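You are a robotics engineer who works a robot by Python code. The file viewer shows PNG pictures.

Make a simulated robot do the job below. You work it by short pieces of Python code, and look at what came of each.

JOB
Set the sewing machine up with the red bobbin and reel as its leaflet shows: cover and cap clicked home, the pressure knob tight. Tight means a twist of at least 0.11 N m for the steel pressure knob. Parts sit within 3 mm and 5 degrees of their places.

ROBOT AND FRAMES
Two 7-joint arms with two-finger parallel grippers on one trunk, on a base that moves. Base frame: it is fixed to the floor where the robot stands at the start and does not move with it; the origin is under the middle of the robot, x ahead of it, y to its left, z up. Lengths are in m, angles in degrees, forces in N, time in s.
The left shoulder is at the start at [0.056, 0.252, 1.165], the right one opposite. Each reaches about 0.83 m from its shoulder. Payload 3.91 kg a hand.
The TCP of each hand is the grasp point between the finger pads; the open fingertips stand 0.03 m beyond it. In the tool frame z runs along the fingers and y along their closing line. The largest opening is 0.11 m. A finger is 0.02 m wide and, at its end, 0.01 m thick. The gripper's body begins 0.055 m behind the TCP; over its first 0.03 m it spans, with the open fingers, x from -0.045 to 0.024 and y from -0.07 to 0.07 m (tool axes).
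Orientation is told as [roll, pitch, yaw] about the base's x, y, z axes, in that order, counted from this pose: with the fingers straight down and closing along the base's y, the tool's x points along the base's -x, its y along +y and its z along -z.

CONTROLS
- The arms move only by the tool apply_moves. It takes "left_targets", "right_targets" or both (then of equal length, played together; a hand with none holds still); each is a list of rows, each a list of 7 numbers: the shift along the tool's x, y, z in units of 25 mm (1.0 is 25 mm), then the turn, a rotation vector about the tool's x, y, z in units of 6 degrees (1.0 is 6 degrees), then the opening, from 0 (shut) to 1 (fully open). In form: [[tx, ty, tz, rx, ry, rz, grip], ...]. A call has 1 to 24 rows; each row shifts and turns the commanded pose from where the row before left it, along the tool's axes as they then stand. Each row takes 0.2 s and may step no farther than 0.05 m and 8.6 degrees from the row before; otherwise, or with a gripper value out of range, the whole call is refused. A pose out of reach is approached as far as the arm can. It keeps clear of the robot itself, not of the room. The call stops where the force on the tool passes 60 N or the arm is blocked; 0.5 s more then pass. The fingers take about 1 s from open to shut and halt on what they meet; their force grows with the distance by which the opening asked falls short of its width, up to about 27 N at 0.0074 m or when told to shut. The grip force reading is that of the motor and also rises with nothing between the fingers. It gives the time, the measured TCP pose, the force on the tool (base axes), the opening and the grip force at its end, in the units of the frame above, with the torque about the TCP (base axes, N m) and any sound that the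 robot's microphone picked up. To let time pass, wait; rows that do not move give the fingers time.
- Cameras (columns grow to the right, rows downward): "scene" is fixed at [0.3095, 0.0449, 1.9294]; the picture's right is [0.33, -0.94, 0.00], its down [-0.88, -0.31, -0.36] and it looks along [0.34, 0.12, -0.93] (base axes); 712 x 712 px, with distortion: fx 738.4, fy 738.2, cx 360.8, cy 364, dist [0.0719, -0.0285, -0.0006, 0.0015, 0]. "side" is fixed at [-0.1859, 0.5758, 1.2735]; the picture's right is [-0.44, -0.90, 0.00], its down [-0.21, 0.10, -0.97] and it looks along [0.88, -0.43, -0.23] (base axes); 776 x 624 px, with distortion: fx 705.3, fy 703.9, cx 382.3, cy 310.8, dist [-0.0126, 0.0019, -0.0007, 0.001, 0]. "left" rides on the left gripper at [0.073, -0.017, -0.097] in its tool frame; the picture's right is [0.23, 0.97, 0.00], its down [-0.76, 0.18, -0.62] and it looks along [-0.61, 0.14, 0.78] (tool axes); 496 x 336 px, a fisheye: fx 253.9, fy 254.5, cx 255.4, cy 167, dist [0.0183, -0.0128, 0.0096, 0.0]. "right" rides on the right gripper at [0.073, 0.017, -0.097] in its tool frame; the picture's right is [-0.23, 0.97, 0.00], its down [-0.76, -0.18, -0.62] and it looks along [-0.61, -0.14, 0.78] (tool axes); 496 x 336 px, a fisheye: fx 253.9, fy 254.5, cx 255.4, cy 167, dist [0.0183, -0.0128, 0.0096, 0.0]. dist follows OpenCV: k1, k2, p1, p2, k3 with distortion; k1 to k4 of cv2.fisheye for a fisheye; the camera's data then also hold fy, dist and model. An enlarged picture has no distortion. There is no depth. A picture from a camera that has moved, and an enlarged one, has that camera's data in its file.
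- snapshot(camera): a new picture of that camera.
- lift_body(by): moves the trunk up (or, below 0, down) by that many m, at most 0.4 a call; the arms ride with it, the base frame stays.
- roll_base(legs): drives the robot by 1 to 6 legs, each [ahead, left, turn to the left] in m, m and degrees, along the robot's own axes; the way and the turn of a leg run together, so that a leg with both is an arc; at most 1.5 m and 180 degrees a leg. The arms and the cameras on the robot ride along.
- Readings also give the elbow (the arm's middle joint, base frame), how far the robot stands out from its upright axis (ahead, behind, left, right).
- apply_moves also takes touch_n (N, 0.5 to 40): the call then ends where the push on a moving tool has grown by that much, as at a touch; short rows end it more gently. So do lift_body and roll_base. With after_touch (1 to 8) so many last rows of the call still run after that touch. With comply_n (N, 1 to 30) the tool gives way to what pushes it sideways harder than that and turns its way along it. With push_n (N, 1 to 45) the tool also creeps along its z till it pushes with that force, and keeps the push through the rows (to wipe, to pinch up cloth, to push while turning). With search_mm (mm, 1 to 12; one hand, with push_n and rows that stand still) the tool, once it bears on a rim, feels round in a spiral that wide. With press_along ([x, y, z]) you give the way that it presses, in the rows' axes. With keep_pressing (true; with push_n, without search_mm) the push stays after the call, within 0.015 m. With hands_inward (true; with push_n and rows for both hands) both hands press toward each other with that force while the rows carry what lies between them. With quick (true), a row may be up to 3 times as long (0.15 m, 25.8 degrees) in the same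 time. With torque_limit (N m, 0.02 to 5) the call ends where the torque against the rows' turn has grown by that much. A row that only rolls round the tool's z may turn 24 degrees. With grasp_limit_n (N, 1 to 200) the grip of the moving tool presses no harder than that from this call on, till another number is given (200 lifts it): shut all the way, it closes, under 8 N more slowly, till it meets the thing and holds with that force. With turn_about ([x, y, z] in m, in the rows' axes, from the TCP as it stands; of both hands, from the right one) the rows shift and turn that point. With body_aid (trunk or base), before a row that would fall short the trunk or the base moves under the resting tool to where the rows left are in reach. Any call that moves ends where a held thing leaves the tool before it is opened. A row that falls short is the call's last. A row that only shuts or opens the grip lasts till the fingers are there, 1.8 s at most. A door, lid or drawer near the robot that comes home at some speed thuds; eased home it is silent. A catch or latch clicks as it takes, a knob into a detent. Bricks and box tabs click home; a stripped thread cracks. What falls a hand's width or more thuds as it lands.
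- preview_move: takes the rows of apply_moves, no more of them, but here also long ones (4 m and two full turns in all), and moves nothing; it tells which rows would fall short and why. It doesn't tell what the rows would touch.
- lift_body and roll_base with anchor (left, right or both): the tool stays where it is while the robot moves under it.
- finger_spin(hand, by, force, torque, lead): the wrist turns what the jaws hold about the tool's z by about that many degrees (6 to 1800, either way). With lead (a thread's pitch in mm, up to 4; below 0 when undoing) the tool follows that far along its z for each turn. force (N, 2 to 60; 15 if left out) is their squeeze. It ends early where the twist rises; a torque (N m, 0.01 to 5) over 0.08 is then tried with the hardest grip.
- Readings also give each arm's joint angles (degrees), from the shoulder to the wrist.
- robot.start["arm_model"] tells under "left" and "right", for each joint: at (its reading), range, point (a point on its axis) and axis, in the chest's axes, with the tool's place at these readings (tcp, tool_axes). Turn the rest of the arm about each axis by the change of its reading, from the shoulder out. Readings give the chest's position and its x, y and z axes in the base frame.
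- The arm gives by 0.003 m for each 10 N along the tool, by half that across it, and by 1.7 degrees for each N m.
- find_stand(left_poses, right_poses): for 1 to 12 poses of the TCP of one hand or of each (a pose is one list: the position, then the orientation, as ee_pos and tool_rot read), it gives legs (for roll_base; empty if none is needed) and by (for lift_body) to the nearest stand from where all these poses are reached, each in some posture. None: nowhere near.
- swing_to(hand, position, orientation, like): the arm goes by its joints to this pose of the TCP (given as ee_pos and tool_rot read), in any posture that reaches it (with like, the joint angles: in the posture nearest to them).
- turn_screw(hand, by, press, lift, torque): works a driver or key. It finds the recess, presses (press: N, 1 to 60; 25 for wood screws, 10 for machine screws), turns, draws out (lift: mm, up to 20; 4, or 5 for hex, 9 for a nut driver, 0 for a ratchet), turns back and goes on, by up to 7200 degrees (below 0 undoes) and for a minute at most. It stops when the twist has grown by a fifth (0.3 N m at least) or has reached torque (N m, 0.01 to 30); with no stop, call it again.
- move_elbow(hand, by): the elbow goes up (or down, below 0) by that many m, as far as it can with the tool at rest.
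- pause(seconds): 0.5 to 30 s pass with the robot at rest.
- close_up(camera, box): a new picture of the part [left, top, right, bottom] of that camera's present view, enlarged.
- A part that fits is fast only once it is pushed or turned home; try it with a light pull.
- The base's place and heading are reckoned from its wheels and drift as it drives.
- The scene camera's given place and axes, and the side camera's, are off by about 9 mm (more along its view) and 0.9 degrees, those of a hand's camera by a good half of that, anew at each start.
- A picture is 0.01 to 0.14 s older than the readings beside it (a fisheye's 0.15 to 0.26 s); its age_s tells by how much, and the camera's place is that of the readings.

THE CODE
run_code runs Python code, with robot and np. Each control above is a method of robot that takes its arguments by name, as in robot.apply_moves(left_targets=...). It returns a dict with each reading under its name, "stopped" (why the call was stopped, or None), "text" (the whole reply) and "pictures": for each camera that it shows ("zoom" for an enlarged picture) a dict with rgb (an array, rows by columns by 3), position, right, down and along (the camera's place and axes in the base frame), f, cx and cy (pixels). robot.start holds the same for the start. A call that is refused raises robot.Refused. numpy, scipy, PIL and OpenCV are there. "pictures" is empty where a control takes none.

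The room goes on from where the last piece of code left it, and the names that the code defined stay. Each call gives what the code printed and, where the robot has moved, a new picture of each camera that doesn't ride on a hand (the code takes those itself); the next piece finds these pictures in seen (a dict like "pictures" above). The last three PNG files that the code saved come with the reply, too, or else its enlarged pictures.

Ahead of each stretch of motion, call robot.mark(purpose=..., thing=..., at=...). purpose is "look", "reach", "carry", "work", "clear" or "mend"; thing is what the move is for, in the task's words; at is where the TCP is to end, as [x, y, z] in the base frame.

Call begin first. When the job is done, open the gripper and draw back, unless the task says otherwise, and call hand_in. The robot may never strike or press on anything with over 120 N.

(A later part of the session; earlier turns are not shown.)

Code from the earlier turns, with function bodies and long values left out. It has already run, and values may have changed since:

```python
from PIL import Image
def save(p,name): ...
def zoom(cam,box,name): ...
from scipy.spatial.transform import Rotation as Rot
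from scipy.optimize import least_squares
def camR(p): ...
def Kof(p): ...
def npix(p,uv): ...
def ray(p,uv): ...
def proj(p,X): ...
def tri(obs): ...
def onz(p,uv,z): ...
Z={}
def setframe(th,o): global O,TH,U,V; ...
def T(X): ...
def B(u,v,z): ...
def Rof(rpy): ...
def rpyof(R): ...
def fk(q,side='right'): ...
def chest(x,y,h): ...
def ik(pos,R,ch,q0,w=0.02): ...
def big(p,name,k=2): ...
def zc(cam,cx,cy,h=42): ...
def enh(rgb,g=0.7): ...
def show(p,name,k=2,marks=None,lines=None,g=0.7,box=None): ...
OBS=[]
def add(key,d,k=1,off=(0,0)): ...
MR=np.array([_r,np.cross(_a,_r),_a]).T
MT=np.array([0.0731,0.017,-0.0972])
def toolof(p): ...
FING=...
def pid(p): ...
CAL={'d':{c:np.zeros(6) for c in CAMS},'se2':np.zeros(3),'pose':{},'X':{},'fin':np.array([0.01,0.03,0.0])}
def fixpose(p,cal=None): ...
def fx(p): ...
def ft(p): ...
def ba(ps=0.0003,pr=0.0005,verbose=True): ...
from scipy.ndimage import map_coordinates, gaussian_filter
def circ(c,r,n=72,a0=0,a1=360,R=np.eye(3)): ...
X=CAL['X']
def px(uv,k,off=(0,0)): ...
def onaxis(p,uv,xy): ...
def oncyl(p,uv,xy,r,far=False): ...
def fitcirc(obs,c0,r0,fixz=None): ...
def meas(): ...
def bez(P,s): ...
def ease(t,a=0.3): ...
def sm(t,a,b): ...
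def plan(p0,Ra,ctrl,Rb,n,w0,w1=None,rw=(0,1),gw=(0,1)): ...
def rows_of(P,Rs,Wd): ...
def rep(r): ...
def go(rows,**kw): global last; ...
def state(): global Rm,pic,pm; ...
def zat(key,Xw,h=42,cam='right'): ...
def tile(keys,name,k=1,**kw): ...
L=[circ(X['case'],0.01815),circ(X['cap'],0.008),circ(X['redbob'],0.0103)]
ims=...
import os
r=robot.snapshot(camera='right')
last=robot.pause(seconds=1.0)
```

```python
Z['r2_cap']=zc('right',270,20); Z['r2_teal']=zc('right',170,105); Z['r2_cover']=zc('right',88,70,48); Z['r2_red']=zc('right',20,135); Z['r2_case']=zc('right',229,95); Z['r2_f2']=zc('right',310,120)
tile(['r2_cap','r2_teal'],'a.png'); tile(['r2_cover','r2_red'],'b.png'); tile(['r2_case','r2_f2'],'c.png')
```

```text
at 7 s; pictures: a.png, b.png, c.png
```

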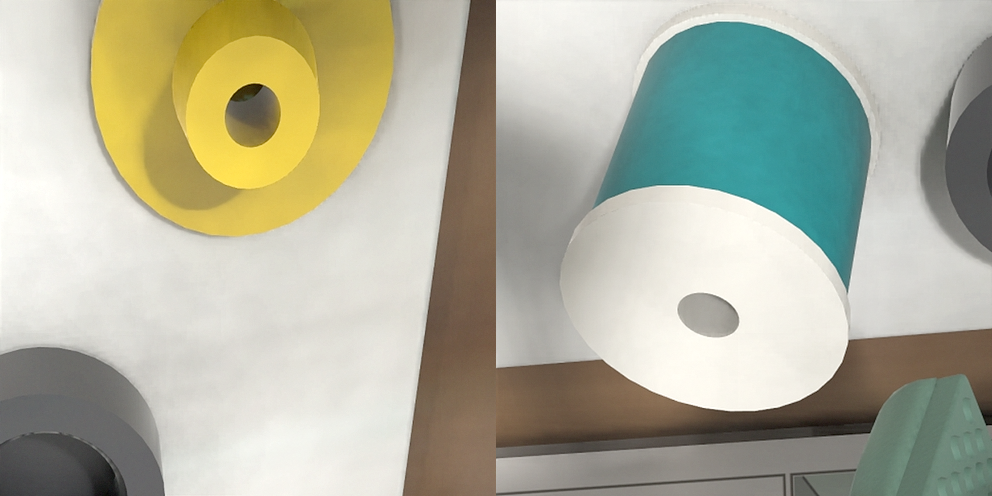

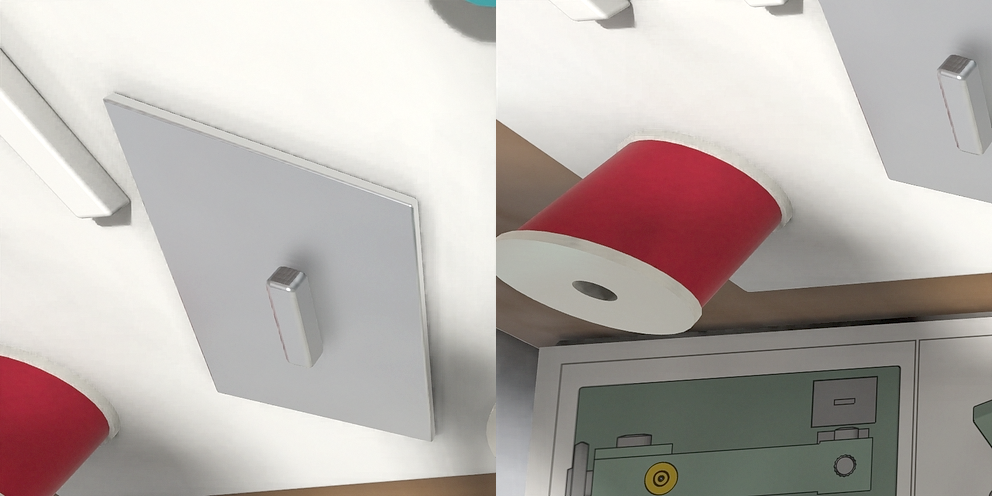

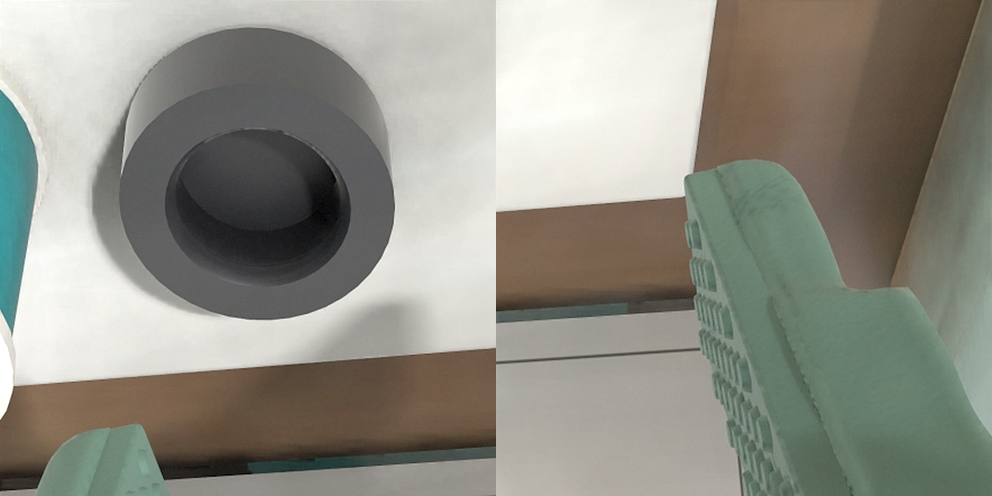

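```python
add('r2_cap',{'cap':(252.3,115.3)}); add('r2_teal',{'tealreel':(708.3-496,315)}); add('r2_red',{'redreel':(594.5-496,290.7)})
add('r2_cover',{'c3':(103,99),'c4':(413,205),'c1':(431,441),'c2':(217,391)})
FING[:]=[('r_f1',(1,-1),(310,102),0.11),('r_f2',(1,1),(106,145),0.11),('r1_stud',(1,1),(309.3,298),0.11),('r1_stud',(-1,1),(305.5,459),0.11),('r1_pin',(1,-1),(82.7,338.5),0.11),('r1_pin',(-1,-1),(158.7,480),0.11),
 ('r2_case',(1,-1),(141,422),0.0527),('r2_f2',(1,1),(683.5-496,175),0.0527)]
ba(); X=CAL['X']
```

```text
rms px 0.59 bad [('sc_tray', 'c3', [0.4, 2.6]), ('l_well', 'BR', [0.4, 3.1])]
fing res [-0.   0.3  0.7 -0.1  0.1  0.3  0.5 -1.   0.5 -0.1  0.8  0.8 -0.8 -0.2 -1.8  0.2]
scene [ 3.3  1.2 11.1] [ 0.7   0.82 -0.15] +- [3.6 3.9 2.6] [0.2  0.18 0.13]
side [ 0.8 -0.7  1.5] [0.37 0.23 0.45] +- [2.4 2.7 2.4] [0.12 0.13 0.12]
left [-4.3 -3.6  3.3] [-0.3  -0.2   0.32] +- [1.8 1.8 1.7] [0.17 0.16 0.11]
right [-1.1  2.3  2.4] [ 0.46  0.09 -0.11] +- [0.2 1.1 1.4] [0.09 0.07 0.07]
se2 [ 0.0023 -0.0025  0.0117] fin [0.0099 0.0302 0.0008]
left [0.3124 0.5451 1.3179] [ 0.04 -0.07 -0.03] [-0.002 -0.003 -0.005]
left [0.3284 0.2121 1.3174] [-0.01  0.05  0.01] [ 0.004 -0.     0.003]
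right [ 0.3441 -0.0935  1.3612] [ 0.01 -0.05 -0.04] [-0.014 -0.001 -0.001]
right [0.477  0.2857 1.3607] [-0.11  0.01  0.09] [ 0.01   0.011 -0.012]
right [0.6795 0.0603 0.952 ] [ 0.06  0.06 -0.03] [-0.001 -0.002  0.011]
redbob [0.6832 0.0687 0.7981] [ 0.3948 -0.0385  0.7981] [0.8 0.6 1.8]
tealbob [0.7208 0.0248 0.7982] [ 0.4513 -0.0264  0.7982] [0.9 0.6 1.8]
cap [0.7233 0.1022 0.8007] [0.3845 0.0128 0.8007] [0.7 0.5 1.7]
case [0.7742 0.128  0.8009] [0.386  0.0698 0.8009] [1.2 0.7 1.8]
tealreel [0.7999 0.0572 0.8308] [0.4605 0.0586 0.8308] [0.8 0.5 1.7]
redreel [ 0.8789 -0.0829  0.8308] [0.6214 0.0612 0.8308] [1.  0.7 1.7]
knob [ 0.769  -0.0948  0.8037] [ 0.5794 -0.0411  0.8037] [1.  0.8 1.9]
c1 [0.8522 0.0179 0.7895] [0.52   0.0858 0.7895] [1.2 0.6 1.8]
c2 [ 0.8552 -0.0366  0.7895] [0.5694 0.0625 0.7895] [1.1 0.7 1.8]
c3 [ 0.7809 -0.0408  0.7895] [ 0.5376 -0.0049  0.7895] [0.9 0.7 1.8]
c4 [0.7773 0.0139 0.7895] [0.4878 0.0181 0.7895] [0.9 0.6 1.8]
pintop [0.6924 0.2839 1.0428] [0.21   0.0723 1.0428] [0.7 0.4 1.6]
pinbase [0.6924 0.2839 0.9847] [0.21   0.0723 0.9847] [0.7 0.4 1.6]
stud [0.5906 0.4718 0.9985] [-0.0037  0.0725  0.9985] [0.8 0.6 1.7]
BL [0.5322 0.4786 0.8131] [-0.0375  0.0244  0.8131] [0.9 0.7 1.8]
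BR [0.5684 0.4119 0.8132] [0.0384 0.0244 0.8132] [0.8 0.6 1.8]
FR [0.5196 0.3854 0.8132] [ 0.0384 -0.0311  0.8132] [0.8 0.6 1.8]
FL [0.4837 0.4519 0.8132] [-0.0372 -0.031   0.8132] [0.8 0.7 1.8]
npFL [0.542  0.4746 0.8138] [-0.0293  0.0312  0.8138] [0.8 0.7 1.7]
npFR [0.5705 0.4221 0.8138] [0.0304 0.0312 0.8138] [0.8 0.6 1.7]
npBL [0.5959 0.5044 0.8138] [-0.0298  0.0927  0.8138] [1.  0.7 1.7]
npBR [0.6249 0.4518 0.8138] [0.0303 0.0931 0.8138] [1.  0.7 1.7]
dial [0.5529 0.4516 0.9286] [-0.0039  0.0297  0.9286] [0.8 0.6 1.8]
at 7 s; pictures: none, as the robot has not moved
```

```python
wc=np.mean([X[k] for k in ['FL','FR','BL','BR']],0); setframe(np.radians(28.45),[wc[0],wc[1],0]); YAW=28.45
def edges(p,P3,P3b,win=8,thr=3):
    # P3 points on a curve, P3b slightly further along it; gives edge pixels along the normals
    im=p.get('_im')
    if im is None: im=np.stack([gaussian_filter(np.sqrt(p['rgb'][...,c].astype(float))*16,0.9) for c in range(3)])
    a=proj(p,P3); t=proj(p,P3b)-a; n=np.stack([t[:,1],-t[:,0]],1); n/=np.linalg.norm(n,axis=1)[:,None]; out=[]
    s=np.arange(-win,win+.01,0.25); H,Wd=im.shape[1:]
    for q,m in zip(a,n):
        L=q+s[:,None]*m
        if L.min()<1 or L[:,0].max()>Wd-2 or L[:,1].max()>H-2: continue
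        v=np.stack([map_coordinates(im[c],[L[:,1],L[:,0]],order=1) for c in range(3)]); gq=np.linalg.norm(gaussian_filter(np.gradient(v,axis=1),(0,2)),axis=0)*4
        i=gq.argmax()
        if 0<i<len(s)-1 and gq[i]>thr: out.append(L[i])
    return np.array(out).reshape(-1,2)
def rays(p,uv):
    n=npix(p,uv); d=np.c_[n,np.ones(len(n))]@camR(p).T; return np.array(p['position']),d
def fitbody(ps,c,circs,free='xyz',R=np.eye(3),wins=(12,5,3),name=None,freer=(),freeh=()):
    # circs: (dz,r,a0,a1) with angles counted from the direction toward the camera
    if isinstance(ps,dict): ps=[ps]
    c=np.array(c,float); circs=[list(q) for q in circs]; R=np.array(R)
    def arcs(p,q,e=0):
        v=R.T@(p['position']-c); a=np.degrees(np.arctan2(v[1],v[0])); return circ(c+R[:,2]*q[0],q[1],max(12,int((q[3]-q[2])/4)),a+q[2]+e,a+q[3]+e,R)
    for win in wins:
        E=[(p,i,edges(p,arcs(p,q),arcs(p,q,0.5),win)) for p in ps for i,q in enumerate(circs)]; RS=[(i,*rays(p,e)) for p,i,e in E if len(e)]
        def un(x):
            cc=c.copy(); rv=np.zeros(3); j=0
            for ch in free:
                if ch in 'xyz': cc['xyz'.index(ch)]+=x[j]*1e-3
                else: rv['ab'.index(ch)]=np.radians(x[j])
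                j+=1
            cs=[list(q) for q in circs]
            for i in freer: cs[i][1]+=x[j]*1e-3; j+=1
            for i in freeh: cs[i][0]+=x[j]*1e-3; j+=1
            return cc,R@Rot.from_rotvec(rv).as_matrix(),cs
        def f(x):
            cc,RR,cs=un(x); r=[]
            for i,o,d in RS:
                o2=RR.T@(o-cc); d2=d@RR; P=o2+d2*((cs[i][0]-o2[2])/d2[:,2])[:,None]; r.append((np.linalg.norm(P[:,:2],axis=1)-cs[i][1])*1e3)
            return np.concatenate(r)
        s=least_squares(f,np.zeros(len(free)+len(freer)+len(freeh)),loss='cauchy',f_scale=0.02*win); c,R,circs=un(s.x)
    print('  fit n',len(s.fun),'med mm',np.median(np.abs(s.fun)).round(3),'circs',[(round(q[0]*1e3,2),round(q[1]*1e3,2)) for q in circs])
    if name:
        k=2 if len(ps)==1 else 1
        Image.fromarray(np.hstack([np.array(show(p,None,k=k,lines=[proj(p,arcs(p,q)) for q in circs])) for p in ps])).save(name)
    return c,R,circs
p=fx(Z['r2_case']); c0=onz(p,(257,204),X['case'][2])
cc,_,CASE=fitbody(p,c0,[(0,0.018,95,265),(0,0.012,-100,100),(-0.014,0.018,-70,70),(0,0.018,-80,80)],free='xy',freer=(0,1,3),freeh=(2,),name='a.png'); print(T(cc),T(X['tealreel']),np.linalg.norm((cc-X['tealreel'])[:2]))
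print('pocket floor',oncyl(p,(255,230),cc,0.0106,far=True)-cc[2])
Rw=np.array([V,[0,0,1],U]).T
def wheel(u0,u1,uh,v,z,r,rh): return [circ(B(u0,v,z),r,R=Rw),circ(B(u1,v,z),r,R=Rw),circ(B(uh,v,z),rh,R=Rw)]
Lw=wheel(0.297,0.312,0.323,0.0723,0.945,0.047,0.018)
ims=[show(Z['sc_mach'],None,k=2,box=[560,120,712,368],lines=[proj(fx(Z['sc_mach']),l) for l in Lw]),show(Z['sd_top'],None,k=2,box=[600,60,776,308],lines=[proj(fx(Z['sd_top']),l) for l in Lw]),show(Z['r1_pin'],None,k=1,lines=[proj(fx(Z['r1_pin']),l) for l in Lw])]
Image.fromarray(np.hstack([np.array(i) for i in ims])).save('b.png')
def boxpts(lo,hi,n=9):
    lo=np.array(lo,float);hi=np.array(hi,float);out=[]
    for ax in range(3):
        for a in (0,1):
            for b in (0,1):
                q=np.zeros((n,3)); q[:,ax]=np.linspace(0,1,n); q[:,(ax+1)%3]=a; q[:,(ax+2)%3]=b; out.append(lo+q*(hi-lo))
    return np.vstack(out)
CUBE=MT+boxpts([-0.013,-0.013,-0.028],[0.013,0.013,0.0])@MR.T
HOUS=boxpts([-0.024,-0.054,-0.105],[0.024,0.054,-0.055],15); BULG=boxpts([-0.048,-0.02,-0.1],[-0.024,0.025,-0.055])
p=fx(Z['sc_tray3']); show(p,'c.png',k=2,box=[0,60,400,480],lines=[proj(p,pm+q@Rm.T) for q in (CUBE,HOUS,BULG)])
```

```text
fit n 148 med mm 0.018 circs [(0.0, np.float64(17.98)), (0.0, np.float64(12.15)), (np.float64(-12.8), 18.0), (0.0, np.float64(17.99))]
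[0.4147 0.0676 0.8009] [0.4599 0.0623 0.8308] 0.04549115024766477
pocket floor -0.010502315395835127
at 7 s; pictures: a.png, b.png, c.png
```

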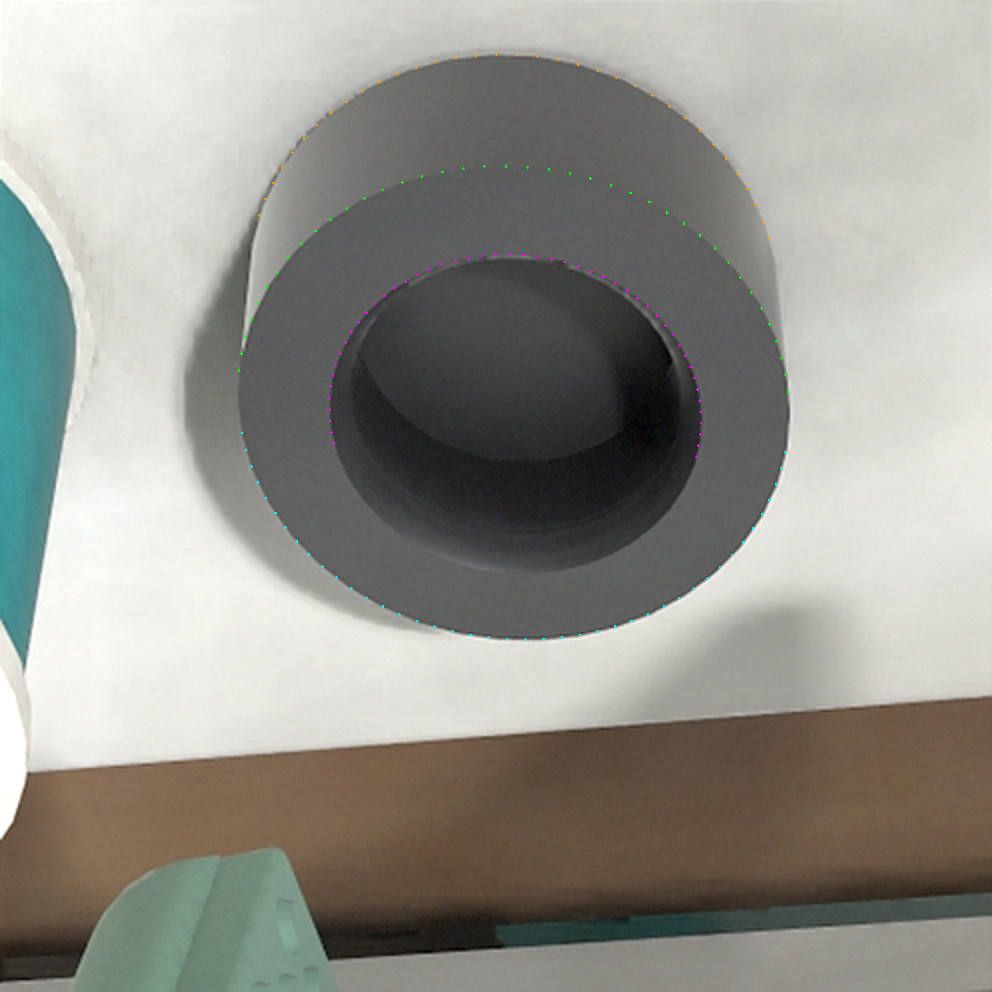

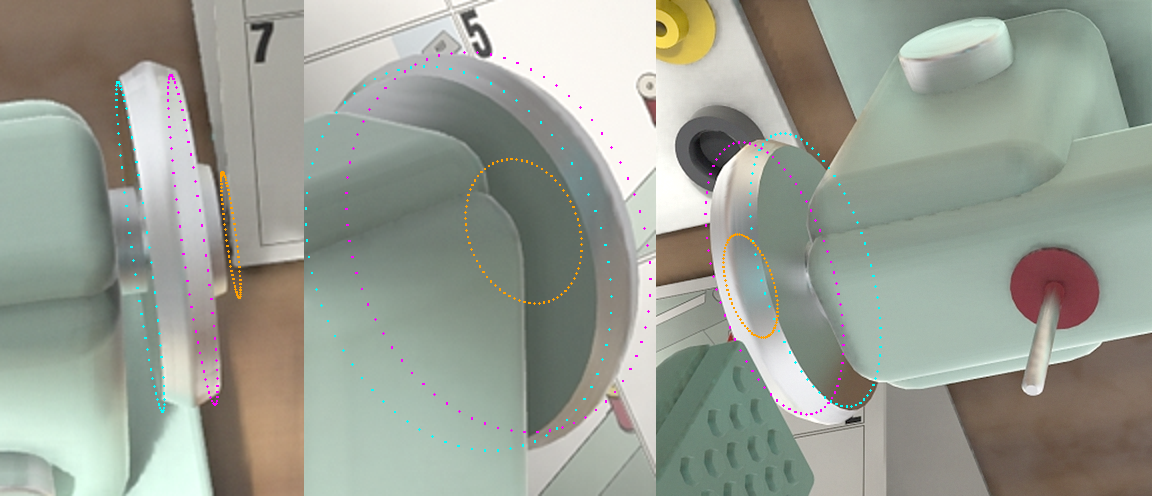

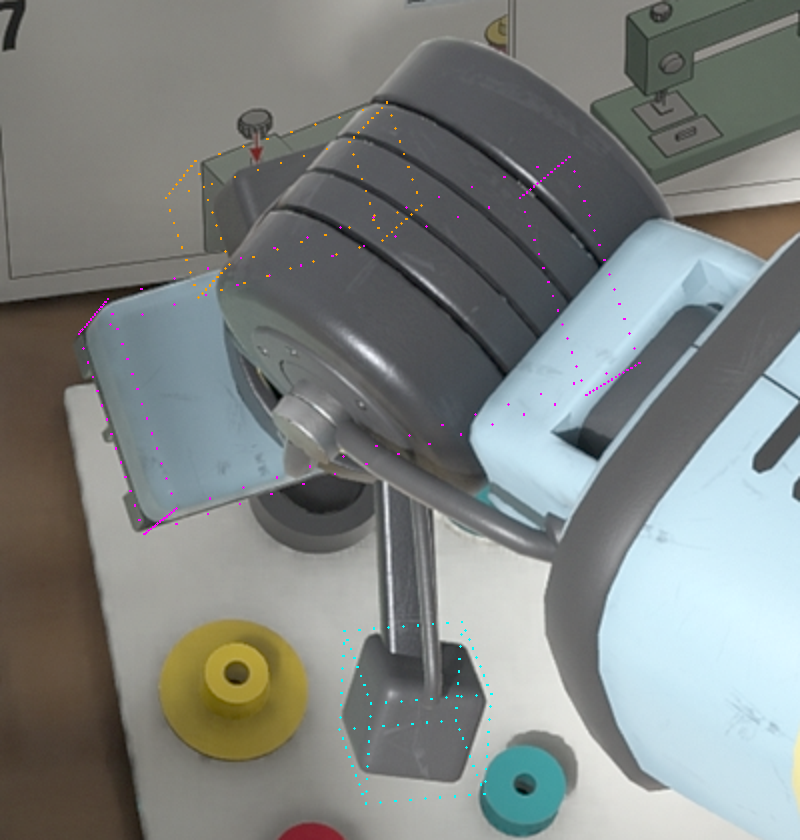

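```python
c1,_,q=fitbody([fx(Z['sc_tray']),fx(Z['sd_tray'])],X['case'],[(0,0.018,95,265),(0,0.0121,-100,100),(-0.013,0.018,-70,70)],wins=(3,2),freer=(0,1),freeh=(2,)); print('old case',T(c1))
c2,_,REEL=fitbody([fx(Z['r2_teal']),fx(Z['sd_tray']),fx(Z['r1_trayA'])],X['tealreel'],[(0,0.0172,95,265),(0,0.0036,0,360),(-0.044,0.0172,-60,60)],wins=(4,2),freer=(0,1),freeh=(2,)); print('teal',T(c2))
c3,_,CAP=fitbody([fx(Z['r2_cap']),fx(Z['sd_tray']),fx(Z['r1_trayA'])],X['cap'],[(0,0.008,0,360),(0,0.0033,0,360),(-0.0115,0.019,100,260),(-0.014,0.019,-70,70)],wins=(4,2),freer=(0,1,2),freeh=(2,3)); print('cap',T(c3))
c4,_,BOB=fitbody([fx(Z['sc_tray']),fx(Z['sd_tray']),fx(Z['r1_trayA'])],X['redbob'],[(0,0.01025,95,265),(0,0.003,0,360),(-0.0115,0.01025,-70,70)],wins=(3,2),freer=(0,1),freeh=(2,)); print('bob',T(c4))
def fingers(w):
    out=[]
    for s in (1,-1):
        for lo,hi in [([-0.01,w/2,0.0],[0.01,w/2+0.0105,0.0302]),([-0.0115,w/2,-0.055],[0.0115,w/2+0.015,0.003])]:
            out.append(boxpts(lo,hi,13)*[1,s,1])
    return np.vstack(out)
WRIST=np.vstack([circ([0,0,z],0.035,24) for z in np.arange(-0.1,-0.15,-0.01)]+[circ([0,0,z],0.055,24) for z in np.arange(-0.155,-0.235,-0.01)])
def sbox(P,lo,hi):
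    d=np.maximum(np.array(lo)-P,P-np.array(hi)); return np.linalg.norm(np.maximum(d,0),axis=1)+np.minimum(d.max(1),0)
def scyl(P,ax,c,r,a0,a1):
    o=[i for i in range(3) if i!=ax]; d=np.c_[np.linalg.norm(P[:,o]-c,axis=1)-r,np.maximum(a0-P[:,ax],P[:,ax]-a1)]; return np.linalg.norm(np.maximum(d,0),axis=1)+np.minimum(d.max(1),0)
tr=T(X['tealreel']); tc=T(X['cap'])
OBST={'wheel':lambda P:scyl(P,0,[0.076,0.946],0.048,0.296,0.313),'hub':lambda P:scyl(P,0,[0.076,0.946],0.019,0.28,0.322),'pillar':lambda P:sbox(P,[0.2,0.034,0.8],[0.29,0.118,0.985]),
 'pdial':lambda P:sbox(P,[0.22,0.018,0.85],[0.27,0.04,0.905]),'arm':lambda P:sbox(P,[-0.035,0.046,0.93],[0.29,0.106,0.987]),'head':lambda P:sbox(P,[-0.037,0.044,0.865],[0.032,0.108,0.988]),
 'dial':lambda P:scyl(P,1,[-0.0044,0.9286],0.0145,0.033,0.05),'teal':lambda P:scyl(P,2,tr[:2],0.0174,0.78,tr[2]),'pin':lambda P:scyl(P,2,[0.2095,0.076],0.003,0.98,1.043)}
def clear(poses,skip=(),extra=None):
    best={}
    for p,R,w in poses:
        parts={'fing':fingers(w),'cube':CUBE,'hous':HOUS,'bulge':BULG,'wrist':WRIST}
        if extra is not None: parts['held']=extra
        for a,Q in parts.items():
            P=T(p+Q@R.T)
            for b,f in OBST.items():
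                if b not in skip: best[a,b]=min(best.get((a,b),9),f(P).min())
    return [(a,b,round(float(d)*1e3,1)) for (a,b),d in sorted(best.items(),key=lambda x:x[1])[:5]]
for psi in (-45,-50,-55,-60):
    Rc=Rof([0,-15,YAW+psi]); g=cc+[0,0,-0.005]-Rc@[0.001,0,0.0302]; print(psi,clear([(g-Rc[:,2]*d,Rc,0.044) for d in np.arange(0,0.05,0.005)]))
print(T(X['dial']))
for t in (14,15,16):
    Rw_=Rof([0,-t,YAW]); gw=B(0,0,wc[2]-0.0215+0.008)-Rw_@[0.001,0,0.0302]; print(t,clear([(gw+[0,0,d],Rw_,0.036) for d in np.arange(0,0.06,0.005)]))
```

```text
fit n 248 med mm 0.003 circs [(0.0, np.float64(17.78)), (0.0, np.float64(12.1)), (np.float64(-13.19), 18.0)]
old case [0.3852 0.0729 0.8004]
  fit n 445 med mm 0.036 circs [(0.0, np.float64(17.03)), (0.0, np.float64(3.58)), (np.float64(-43.93), 17.2)]
teal [0.46   0.0626 0.8306]
  fit n 713 med mm 0.025 circs [(0.0, np.float64(8.0)), (0.0, np.float64(3.32)), (np.float64(-12.11), np.float64(19.03)), (np.float64(-13.9), 19.0)]
cap [0.3839 0.0166 0.8004]
  fit n 501 med mm 0.106 circs [(0.0, np.float64(10.14)), (0.0, np.float64(2.72)), (np.float64(-11.53), 10.25)]
bob [ 0.3942 -0.0346  0.7982]
-45 [('fing', 'teal', 0.5), ('hous', 'hub', 7.4), ('wrist', 'wheel', 12.8), ('hous', 'wheel', 14.8), ('wrist', 'hub', 15.7)]
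-50 [('fing', 'teal', 3.2), ('hous', 'hub', 5.7), ('cube', 'wheel', 7.1), ('wrist', 'wheel', 9.0), ('wrist', 'hub', 11.7)]
-55 [('cube', 'wheel', -1.8), ('hous', 'hub', 5.3), ('wrist', 'wheel', 5.9), ('fing', 'teal', 6.0), ('wrist', 'hub', 7.8)]
-60 [('cube', 'wheel', -8.5), ('cube', 'pillar', -1.1), ('wrist', 'wheel', 3.3), ('hous', 'hub', 6.1), ('wrist', 'hub', 6.2)]
[-0.0045  0.033   0.9286]
14 [('bulge', 'dial', 6.1), ('bulge', 'head', 17.1), ('bulge', 'arm', 19.1), ('hous', 'dial', 29.4), ('wrist', 'dial', 29.6)]
15 [('bulge', 'dial', 7.7), ('bulge', 'head', 18.7), ('bulge', 'arm', 20.7), ('hous', 'dial', 30.9), ('wrist', 'dial', 31.9)]
16 [('bulge', 'dial', 9.4), ('bulge', 'head', 20.4), ('bulge', 'arm', 22.4), ('hous', 'dial', 32.5), ('fing', 'head', 34.2)]
at 7 s; pictures: none, as the robot has not moved
```

```python
TILT=14; ZT=0.7867
p=fx(Z['r2_case']); cc,_,CASE=fitbody(p,onz(p,(257,204),ZT+0.013),[(0,0.018,95,265),(0,0.012,-100,100),(-0.013,0.018,-70,70),(0,0.018,-80,80)],free='xy',freer=(0,1,3),freeh=(2,)); print(T(cc))
Rc=Rof([0,-TILT,YAW-50]); g=cc+[0,0,-0.005]-Rc@[0.0005,0,0.0302]; pre=g+[0,0,0.041]
PL=plan(pm,Rm,[pre+[0,0,0.012]+U*0.004,pre],Rc,12,0.054,0.044)
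print(clear(list(zip(*PL)))); print(clear([(g+[0,0,d],Rc,0.043) for d in np.arange(0,0.045,0.005)]))
rows=rows_of(*PL); print(np.linalg.norm(np.array(rows)[:,3:6],axis=1).max()*6)
if clear(list(zip(*PL)))[0][2]>5:
    robot.mark(purpose='reach',thing='bobbin case',at=[float(v) for v in g])
    go(rows); CMD=(PL[0][-1],PL[1][-1]); state()
    show(pic,'a.png',marks=proj(fx(pic),[cc]+[X[k] for k in ['cap','tealreel','redreel','c1','c2','c3','c4','knob','tealbob','redbob']]))
    zat('r3_case',cc); zat('r3_teal',X['tealreel']); zat('r3_cap',X['cap']); zat('r3_cover',(X['c3']+X['c4'])/2); zat('r3_red',X['redreel']); zat('r3_knob',X['knob']); zat('r3_tb',X['tealbob'])
    tile(['r3_case','r3_teal'],'b.png'); tile(['r3_cap','r3_cover'],'c.png')
```

```text
fit n 147 med mm 0.02 circs [(0.0, np.float64(18.12)), (0.0, np.float64(12.24)), (np.float64(-13.17), 18.0), (0.0, np.float64(18.12))]
[0.4148 0.0684 0.7997]
[('cube', 'wheel', 4.2), ('fing', 'teal', 8.1), ('hous', 'hub', 15.4), ('cube', 'pillar', 19.5), ('wrist', 'wheel', 23.9)]
[('fing', 'teal', 3.1), ('cube', 'wheel', 4.4), ('wrist', 'wheel', 10.7), ('wrist', 'hub', 11.6), ('hous', 'hub', 15.6)]
6.687132886628515
at 7 s; pictures: none, as the robot has not moved
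```

```python
for ps0,ps1,dx,xo in [(-45,-49,0.006,0),(-46,-49,0.005,0),(-46,-48,0.005,-0.001),(-47,-47,0.003,-0.0015),(-46,-46,0.003,-0.002)]:
    Rc=Rof([0,-TILT,YAW+ps1]); Rp=Rof([0,-TILT,YAW+ps0]); g=cc+[0,0,-0.005]-Rc@[xo,0,0.0302]; hx=Rc[:,0]*[1,1,0]; pre=g+[0,0,0.041]+hx*dx
    P1=plan(pm,Rm,[pre+[0,0,0.012]+U*0.004,pre],Rp,12,0.054,0.044); P2=plan(pre,Rp,[g],Rc,10,0.043)
    print(ps0,ps1,dx,xo,clear(list(zip(*P1)))[:3],clear(list(zip(*P2)))[:3])
```

```text
-45 -49 0.006 0 [('fing', 'teal', 9.5), ('hous', 'hub', 10.3), ('cube', 'wheel', 13.6)] [('fing', 'teal', 3.1), ('hous', 'hub', 10.3), ('cube', 'wheel', 10.5)]
-46 -49 0.005 0 [('fing', 'teal', 9.3), ('hous', 'hub', 11.1), ('cube', 'wheel', 11.8)] [('fing', 'teal', 3.1), ('cube', 'wheel', 9.8), ('hous', 'hub', 11.1)]
-46 -48 0.005 -0.001 [('fing', 'teal', 9.5), ('hous', 'hub', 10.5), ('cube', 'wheel', 12.2)] [('fing', 'teal', 3.5), ('hous', 'hub', 10.5), ('cube', 'wheel', 11.2)]
-47 -47 0.003 -0.0015 [('fing', 'teal', 9.0), ('cube', 'wheel', 10.5), ('hous', 'hub', 11.8)] [('fing', 'teal', 3.5), ('cube', 'wheel', 10.5), ('hous', 'hub', 11.8)]
-46 -46 0.003 -0.002 [('fing', 'teal', 8.8), ('hous', 'hub', 11.5), ('cube', 'wheel', 12.4)] [('fing', 'teal', 3.4), ('hous', 'hub', 11.5), ('wrist', 'wheel', 12.3)]
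at 7 s; pictures: none, as the robot has not moved
```

```python
Rc=Rof([0,-TILT,YAW-47]); g=cc+[0,0,-0.005]-Rc@[-0.001,0,0.0302]; hx=Rc[:,0]*[1,1,0]; pre=g+[0,0,0.041]+hx*0.003
PL=plan(pm,Rm,[pre+[0,0,0.012]+U*0.004,pre],Rc,11,0.054,0.044); rows=rows_of(*PL)
robot.mark(purpose='reach',thing='bobbin case',at=[float(v) for v in g])
go(rows); CMD=(PL[0][-1],PL[1][-1]); state()
show(pic,'a.png',marks=proj(fx(pic),[cc]+[X[k] for k in ['cap','tealreel','redreel','c1','c2','c3','c4','knob','tealbob','redbob']]))
zat('r3_case',cc); zat('r3_teal',X['tealreel']); zat('r3_cap',X['cap']); zat('r3_cover',(X['c3']+X['c4'])/2); zat('r3_red',X['redreel']); zat('r3_knob',X['knob']); zat('r3_tb',X['tealbob'])
tile(['r3_case','r3_teal'],'b.png'); tile(['r3_cap','r3_cover'],'c.png')
```

```text
t 9.7 stopped None | T [0.4061 0.0569 0.8659] [0.0, -14.3, -18.6] F [-0.1, 0.3, -0.5] M [0.0, -0.01, 0.01] w 0.0441 0.0 | q [107.6, 61.8, -101.6, 101.5, -111.4, 74.1, -86.9] elbow [ 0.543 -0.213  1.137] chest [0.1645, 0.2161, 1.1713]
   >> right joints allow a turn about the tool's z of: [260.0, -80.0]
meas [0.405  0.0581 0.8652] [ -0.0743 -14.2687 -18.6687] cmd [0.4066 0.0607 0.8648] [ -0.   -14.   -18.55] diff mm [-1.6 -2.6  0.5]
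at 10 s; pictures: scene, side, a.png, b.png, c.png
```

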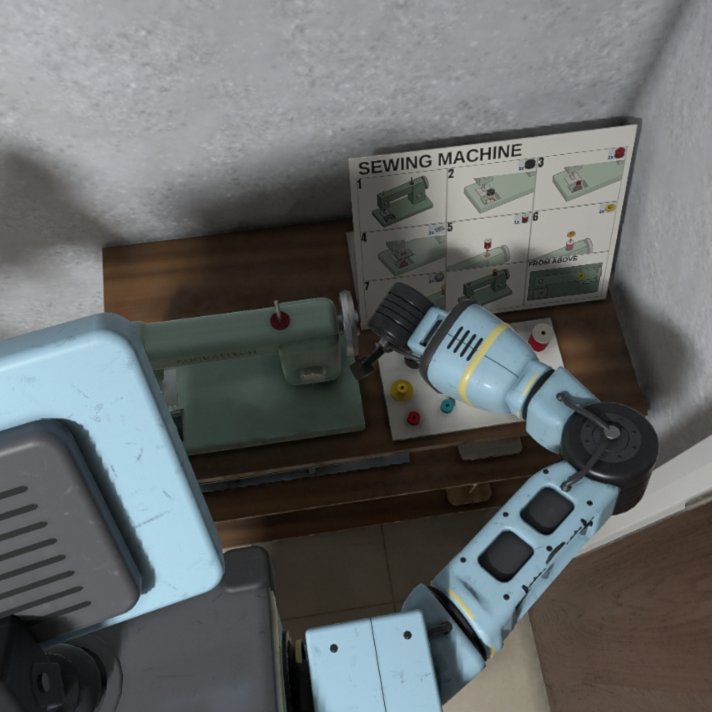

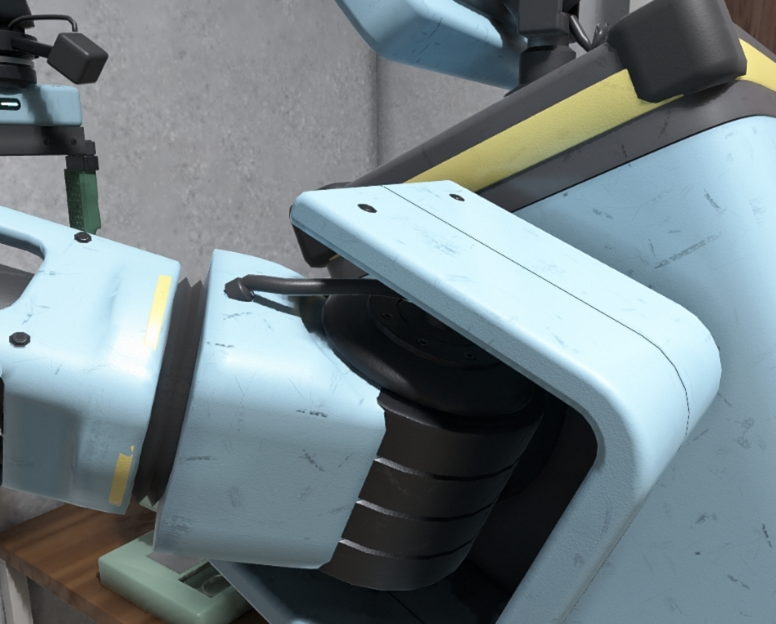

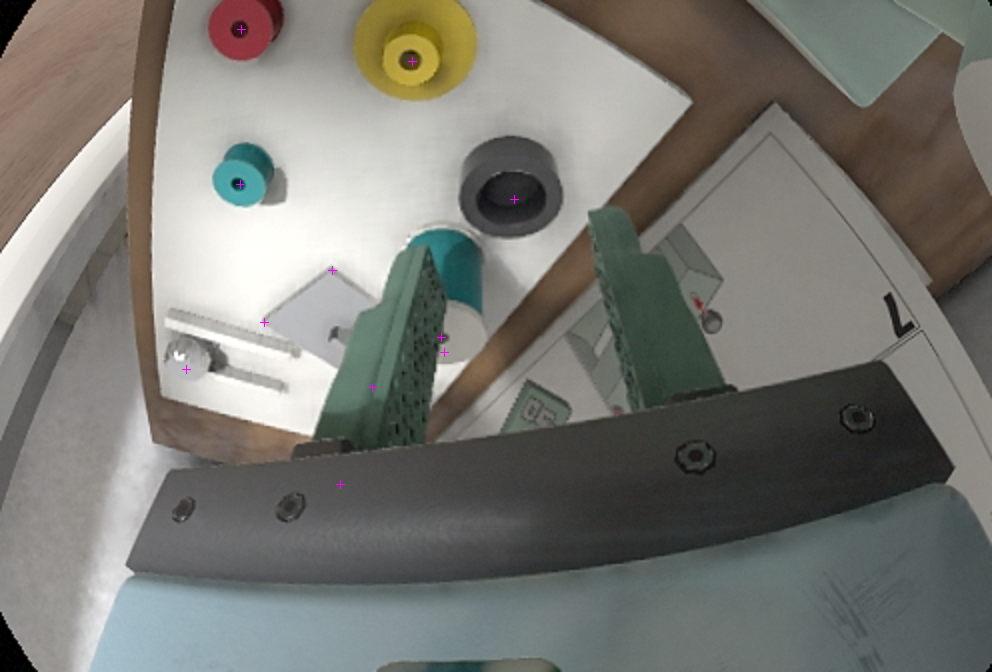

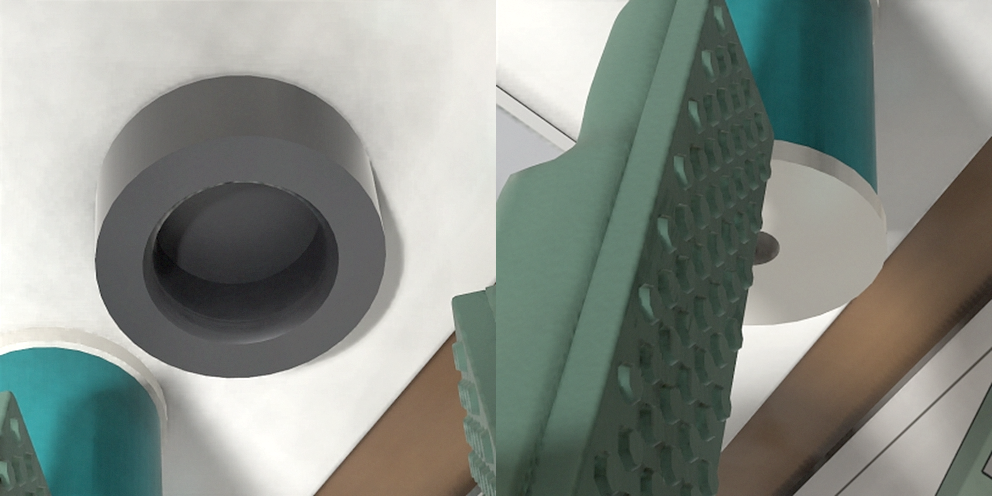

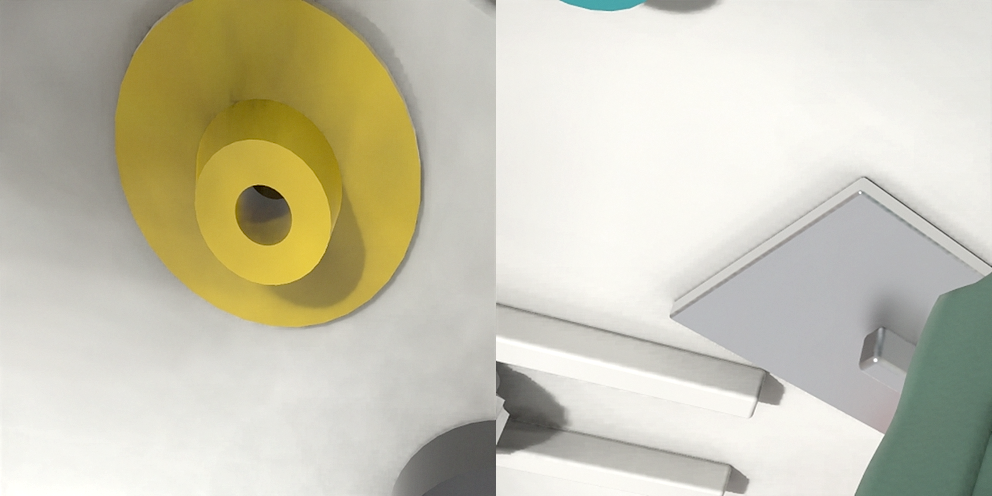

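```python
zat('r3_rb',X['redbob'])
SH={'cap':[(0,0.008,0,360),(0,0.0033,0,360)],'redbob':[(0,0.0102,0,360),(0,0.0028,0,360)],'tealbob':[(0,0.0102,0,360),(0,0.0028,0,360)],'tealreel':[(0,0.017,95,265),(0,0.0036,0,360)],'redreel':[(0,0.017,95,265),(0,0.0036,0,360)],'case2':[(0,0.018,0,360),(0,0.01215,-100,100)],'knob':[(0,0.0106,0,360)]}
import io,contextlib
def autoadd(key,names_,wins=(12,4,2)):
    for n in names_:
        p=fx(Z[key])
        with contextlib.redirect_stdout(io.StringIO()) as so: c,_,q=fitbody(p,X[n],SH[n],free='xy',freer=tuple(range(len(SH[n]))),wins=wins)
        uv=proj(p,c)[0]; add(key,{n:uv}); print(key,n,uv.round(1),((c-X[n])*1e3).round(1),[round(float(a[1])*1e3,2) for a in q],so.getvalue()[:26])
X['case2']=cc
autoadd('r3_case',['case2'],(18,6,2)); autoadd('r2_case',['case2'],(4,2)); autoadd('r3_cap',['cap']); autoadd('r2_cap',['cap'],(4,2)); autoadd('r3_rb',['redbob']); autoadd('r3_tb',['tealbob'])
autoadd('r2_teal',['tealreel'],(4,2)); autoadd('r2_red',['redreel'],(4,2))
for k in ['r1_trayA','sc_tray','sd_tray']: autoadd(k,['cap','redbob','tealbob','tealreel'],(2,2))
add('r3_cover',{'c4':(860.5-496,190.5),'c3':(669-496,316.5)})
OBS[:]=[o for o in OBS if (o[0],o[1]) not in [('sc_tray','c3'),('l_well','BR')]]
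ba(); X=CAL['X']; tile(['r3_rb','r3_knob'],'a.png')
```

```text
r3_case case2 [240.5 266.5] [-0.2 -1.   0. ] [18.17, 12.29]   fit n 113 med mm 0.021 c
r2_case case2 [258. 211.] [ 0. -0.  0.] [18.12, 12.25]   fit n 116 med mm 0.015 c
r3_cap cap [263.1 215.4] [-0.4 -0.3  0. ] [8.02, 3.35]   fit n 179 med mm 0.003 c
r2_cap cap [252.3 115.6] [0.1 0.  0. ] [8.0, 3.34]   fit n 178 med mm 0.002 c
r3_rb redbob [262.1 156.5] [-0.4 -0.5  0. ] [10.31, 2.96]   fit n 172 med mm 0.009 c
r3_tb tealbob [282.7 278.3] [-0.5 -0.7  0. ] [10.31, 2.94]   fit n 178 med mm 0.004 c
r2_teal tealreel [212.1 315.1] [ 0. -0.  0.] [17.01, 3.65]   fit n 132 med mm 0.002 c
r2_red redreel [ 98.6 290.5] [-0.1  0.   0. ] [17.01, 3.61]   fit n 122 med mm 0.001 c
r1_trayA cap [358.6 271.1] [0.  0.1 0. ] [7.96, 3.26]   fit n 180 med mm 0.002 c
r1_trayA redbob [294.1 175.4] [0.3 0.  0. ] [10.23, 2.8]   fit n 179 med mm 0.004 c
r1_trayA tealbob [208.5 223.5] [0.2 0.1 0. ] [10.26, 2.85]   fit n 176 med mm 0.004 c
r1_trayA tealreel [253.3 400.3] [0.1 0.1 0. ] [17.01, 3.56]   fit n 129 med mm 0.001 c
sc_tray cap [118.  395.9] [-0.  0.  0.] [8.0, 3.17]   fit n 180 med mm 0.009 c
sc_tray redbob [155.6 490.3] [0.1 0.2 0. ] [10.12, 2.75]   fit n 166 med mm 0.003 c
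sc_tray tealbob [261.9 451.8] [-0.1  0.1  0. ] [10.23, 2.74]   fit n 177 med mm 0.004 c
sc_tray tealreel [255.1 269.4] [ 0. -0.  0.] [17.0, 3.47]   fit n 132 med mm 0.001 c
sd_tray cap [241.3 371.7] [-0.4  0.5  0. ] [7.79, 3.19]   fit n 176 med mm 0.009 c
sd_tray redbob [362.7 399.8] [0.3 0.1 0. ] [10.17, 2.68]   fit n 166 med mm 0.003 c
sd_tray tealbob [410.1 343.5] [0.3 0.1 0. ] [10.23, 2.61]   fit n 174 med mm 0.004 c
sd_tray tealreel [252.9 219.4] [-0.2  0.4  0. ] [17.1, 3.45]   fit n 131 med mm 0.0 cir
rms px 0.5 bad []
fing res [ 0.   0.3  0.4 -0.1 -0.2  0.3  0.3 -1.1  0.6 -0.1  0.8  0.9 -1.3 -0.1 -1.5  0.1]
scene [ 4.2 -0.3 10.7] [ 0.6   0.77 -0.16] +- [3.6 3.7 2.3] [0.19 0.18 0.13]
side [ 0.3 -1.2  1.4] [0.37 0.28 0.42] +- [2.3 2.5 2.2] [0.12 0.12 0.11]
left [-4.4 -3.3  2.7] [-0.25 -0.2   0.33] +- [1.8 1.8 1.4] [0.17 0.16 0.11]
right [-1.   2.6  1.9] [ 0.51  0.07 -0.11] +- [0.2 0.9 1. ] [0.07 0.06 0.07]
se2 [ 0.0026 -0.0029  0.0121] fin [0.0099 0.03   0.0009]
left [0.3124 0.5451 1.3179] [ 0.05 -0.06 -0.02] [-0.002 -0.004 -0.004]
left [0.3284 0.2121 1.3174] [-0.02  0.05  0.01] [0.004 0.001 0.002]
right [ 0.3441 -0.0935  1.3612] [ 0.02 -0.05 -0.01] [-0.014 -0.004 -0.001]
right [0.477  0.2857 1.3607] [-0.1  -0.02  0.06] [ 0.009  0.009 -0.013]
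right [0.6795 0.0603 0.952 ] [-0.15  0.03  0.1 ] [-0.003  0.001  0.005]
right [0.6857 0.1501 0.9414] [ 0.2   0.06 -0.13] [ 0.006 -0.001  0.009]
case [0.7733 0.1278 0.8017] [0.3852 0.0726 0.8017] [1.  0.5 1.4]
redreel [ 0.8781 -0.0829  0.8316] [0.6204 0.0643 0.8316] [0.7 0.6 1.3]
knob [ 0.7683 -0.0949  0.8046] [ 0.5786 -0.0379  0.8046] [0.8 0.6 1.5]
c1 [0.8508 0.0179 0.7909] [0.5188 0.0883 0.7909] [0.7 0.5 1.3]
c2 [ 0.8539 -0.0364  0.7909] [0.568  0.0652 0.7909] [0.7 0.5 1.3]
c4 [0.7764 0.0139 0.7909] [0.4869 0.0211 0.7909] [0.5 0.4 1.3]
pintop [0.692  0.2837 1.0433] [0.2094 0.0754 1.0433] [0.6 0.3 1.3]
pinbase [0.692  0.2836 0.9851] [0.2095 0.0753 0.9851] [0.6 0.3 1.3]
stud [0.5902 0.4716 0.999 ] [-0.0043  0.0753  0.999 ] [0.7 0.6 1.4]
BL [0.5317 0.4782 0.8138] [-0.0379  0.0271  0.8138] [0.7 0.6 1.5]
BR [0.5679 0.4116 0.814 ] [0.0379 0.0272 0.814 ] [0.7 0.5 1.5]
FR [0.5191 0.385  0.8139] [ 0.038  -0.0284  0.8139] [0.7 0.5 1.5]
FL [0.4832 0.4515 0.8139] [-0.0376 -0.0283  0.8139] [0.7 0.6 1.5]
npFL [0.5415 0.4742 0.8145] [-0.0298  0.0338  0.8145] [0.7 0.6 1.4]
npFR [0.57   0.4218 0.8144] [0.0299 0.0339 0.8144] [0.7 0.5 1.4]
npBL [0.5953 0.5039 0.8145] [-0.0303  0.0953  0.8145] [0.9 0.6 1.5]
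npBR [0.6243 0.4514 0.8144] [0.0297 0.0957 0.8144] [0.9 0.5 1.4]
redbob [0.6827 0.0686 0.7989] [ 0.3941 -0.0353  0.7989] [0.5 0.4 1.3]
tealbob [0.7201 0.0247 0.7989] [ 0.4506 -0.0233  0.7989] [0.5 0.4 1.3]
tealreel [0.7993 0.057  0.8315] [0.4598 0.0617 0.8315] [0.6 0.3 1.3]
cap [0.7229 0.1021 0.801 ] [0.3839 0.016  0.801 ] [0.4 0.3 1.3]
dial [0.5525 0.4513 0.9293] [-0.0044  0.0325  0.9293] [0.6 0.5 1.5]
c3 [ 0.7797 -0.0405  0.791 ] [ 0.5362 -0.002   0.791 ] [0.5 0.6 1.3]
case2 [0.7827 0.0993 0.801 ] [0.4147 0.0673 0.801 ] [0.5 0.3 1.3]
at 10 s; pictures: a.png
```

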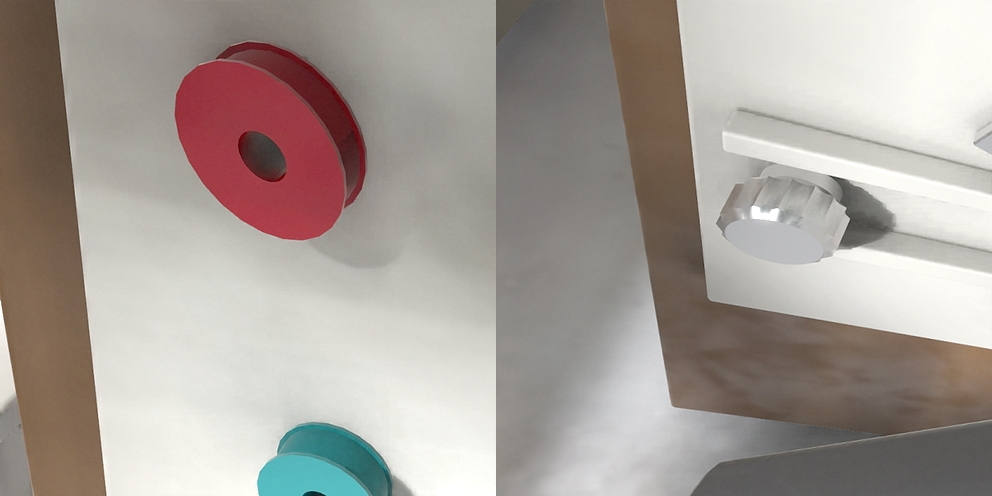

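```python
cc=X['case2']; tr=T(X['tealreel']); ZF=CAL['fin'][1]
g=cc+[0,0,-0.005]-Rc@[-0.001,0,ZF]
PL=plan(pm,Rm,[g+[0,0,0.02],g],Rc,7,0.044); print(clear(list(zip(*PL))))
go(rows_of(*PL),touch_n=4); CMD=(PL[0][-1],PL[1][-1]); state()
print('case top in tool',Rm.T@(cc-pm), 'tip centre below top',cc[2]-(pm+Rm@[0,0,ZF])[2])
Z['r4']=zc('right',255,150,80); show(Z['r4'],'a.png',lines=[proj(fx(Z['r4']),circ(cc,0.018))])
```

```text
[('fing', 'teal', 3.1), ('hous', 'hub', 10.2), ('cube', 'wheel', 11.5), ('wrist', 'wheel', 12.4), ('wrist', 'hub', 15.3)]
t 11.8 stopped None | T [0.4108 0.0629 0.8242] [0.2, -13.8, -18.6] F [-0.5, -0.2, -0.6] M [0.01, -0.02, 0.0] w 0.0441 0.1 | q [103.1, 59.8, -102.4, 97.0, -113.4, 68.8, -87.4] elbow [ 0.538 -0.207  1.119] chest [0.1645, 0.2161, 1.1713]
   >> right joints allow a turn about the tool's z of: [270.0, -80.0]
meas [0.4103 0.0635 0.824 ] [  0.3392 -13.9155 -18.7257] cmd [0.4087 0.0617 0.8249] [  0.   -14.   -18.55] diff mm [ 1.6  1.8 -0.9]
case top in tool [-0.0001 -0.0004  0.0237] tip centre below top 0.0061058595749955424
at 12 s; pictures: scene, side, a.png
```

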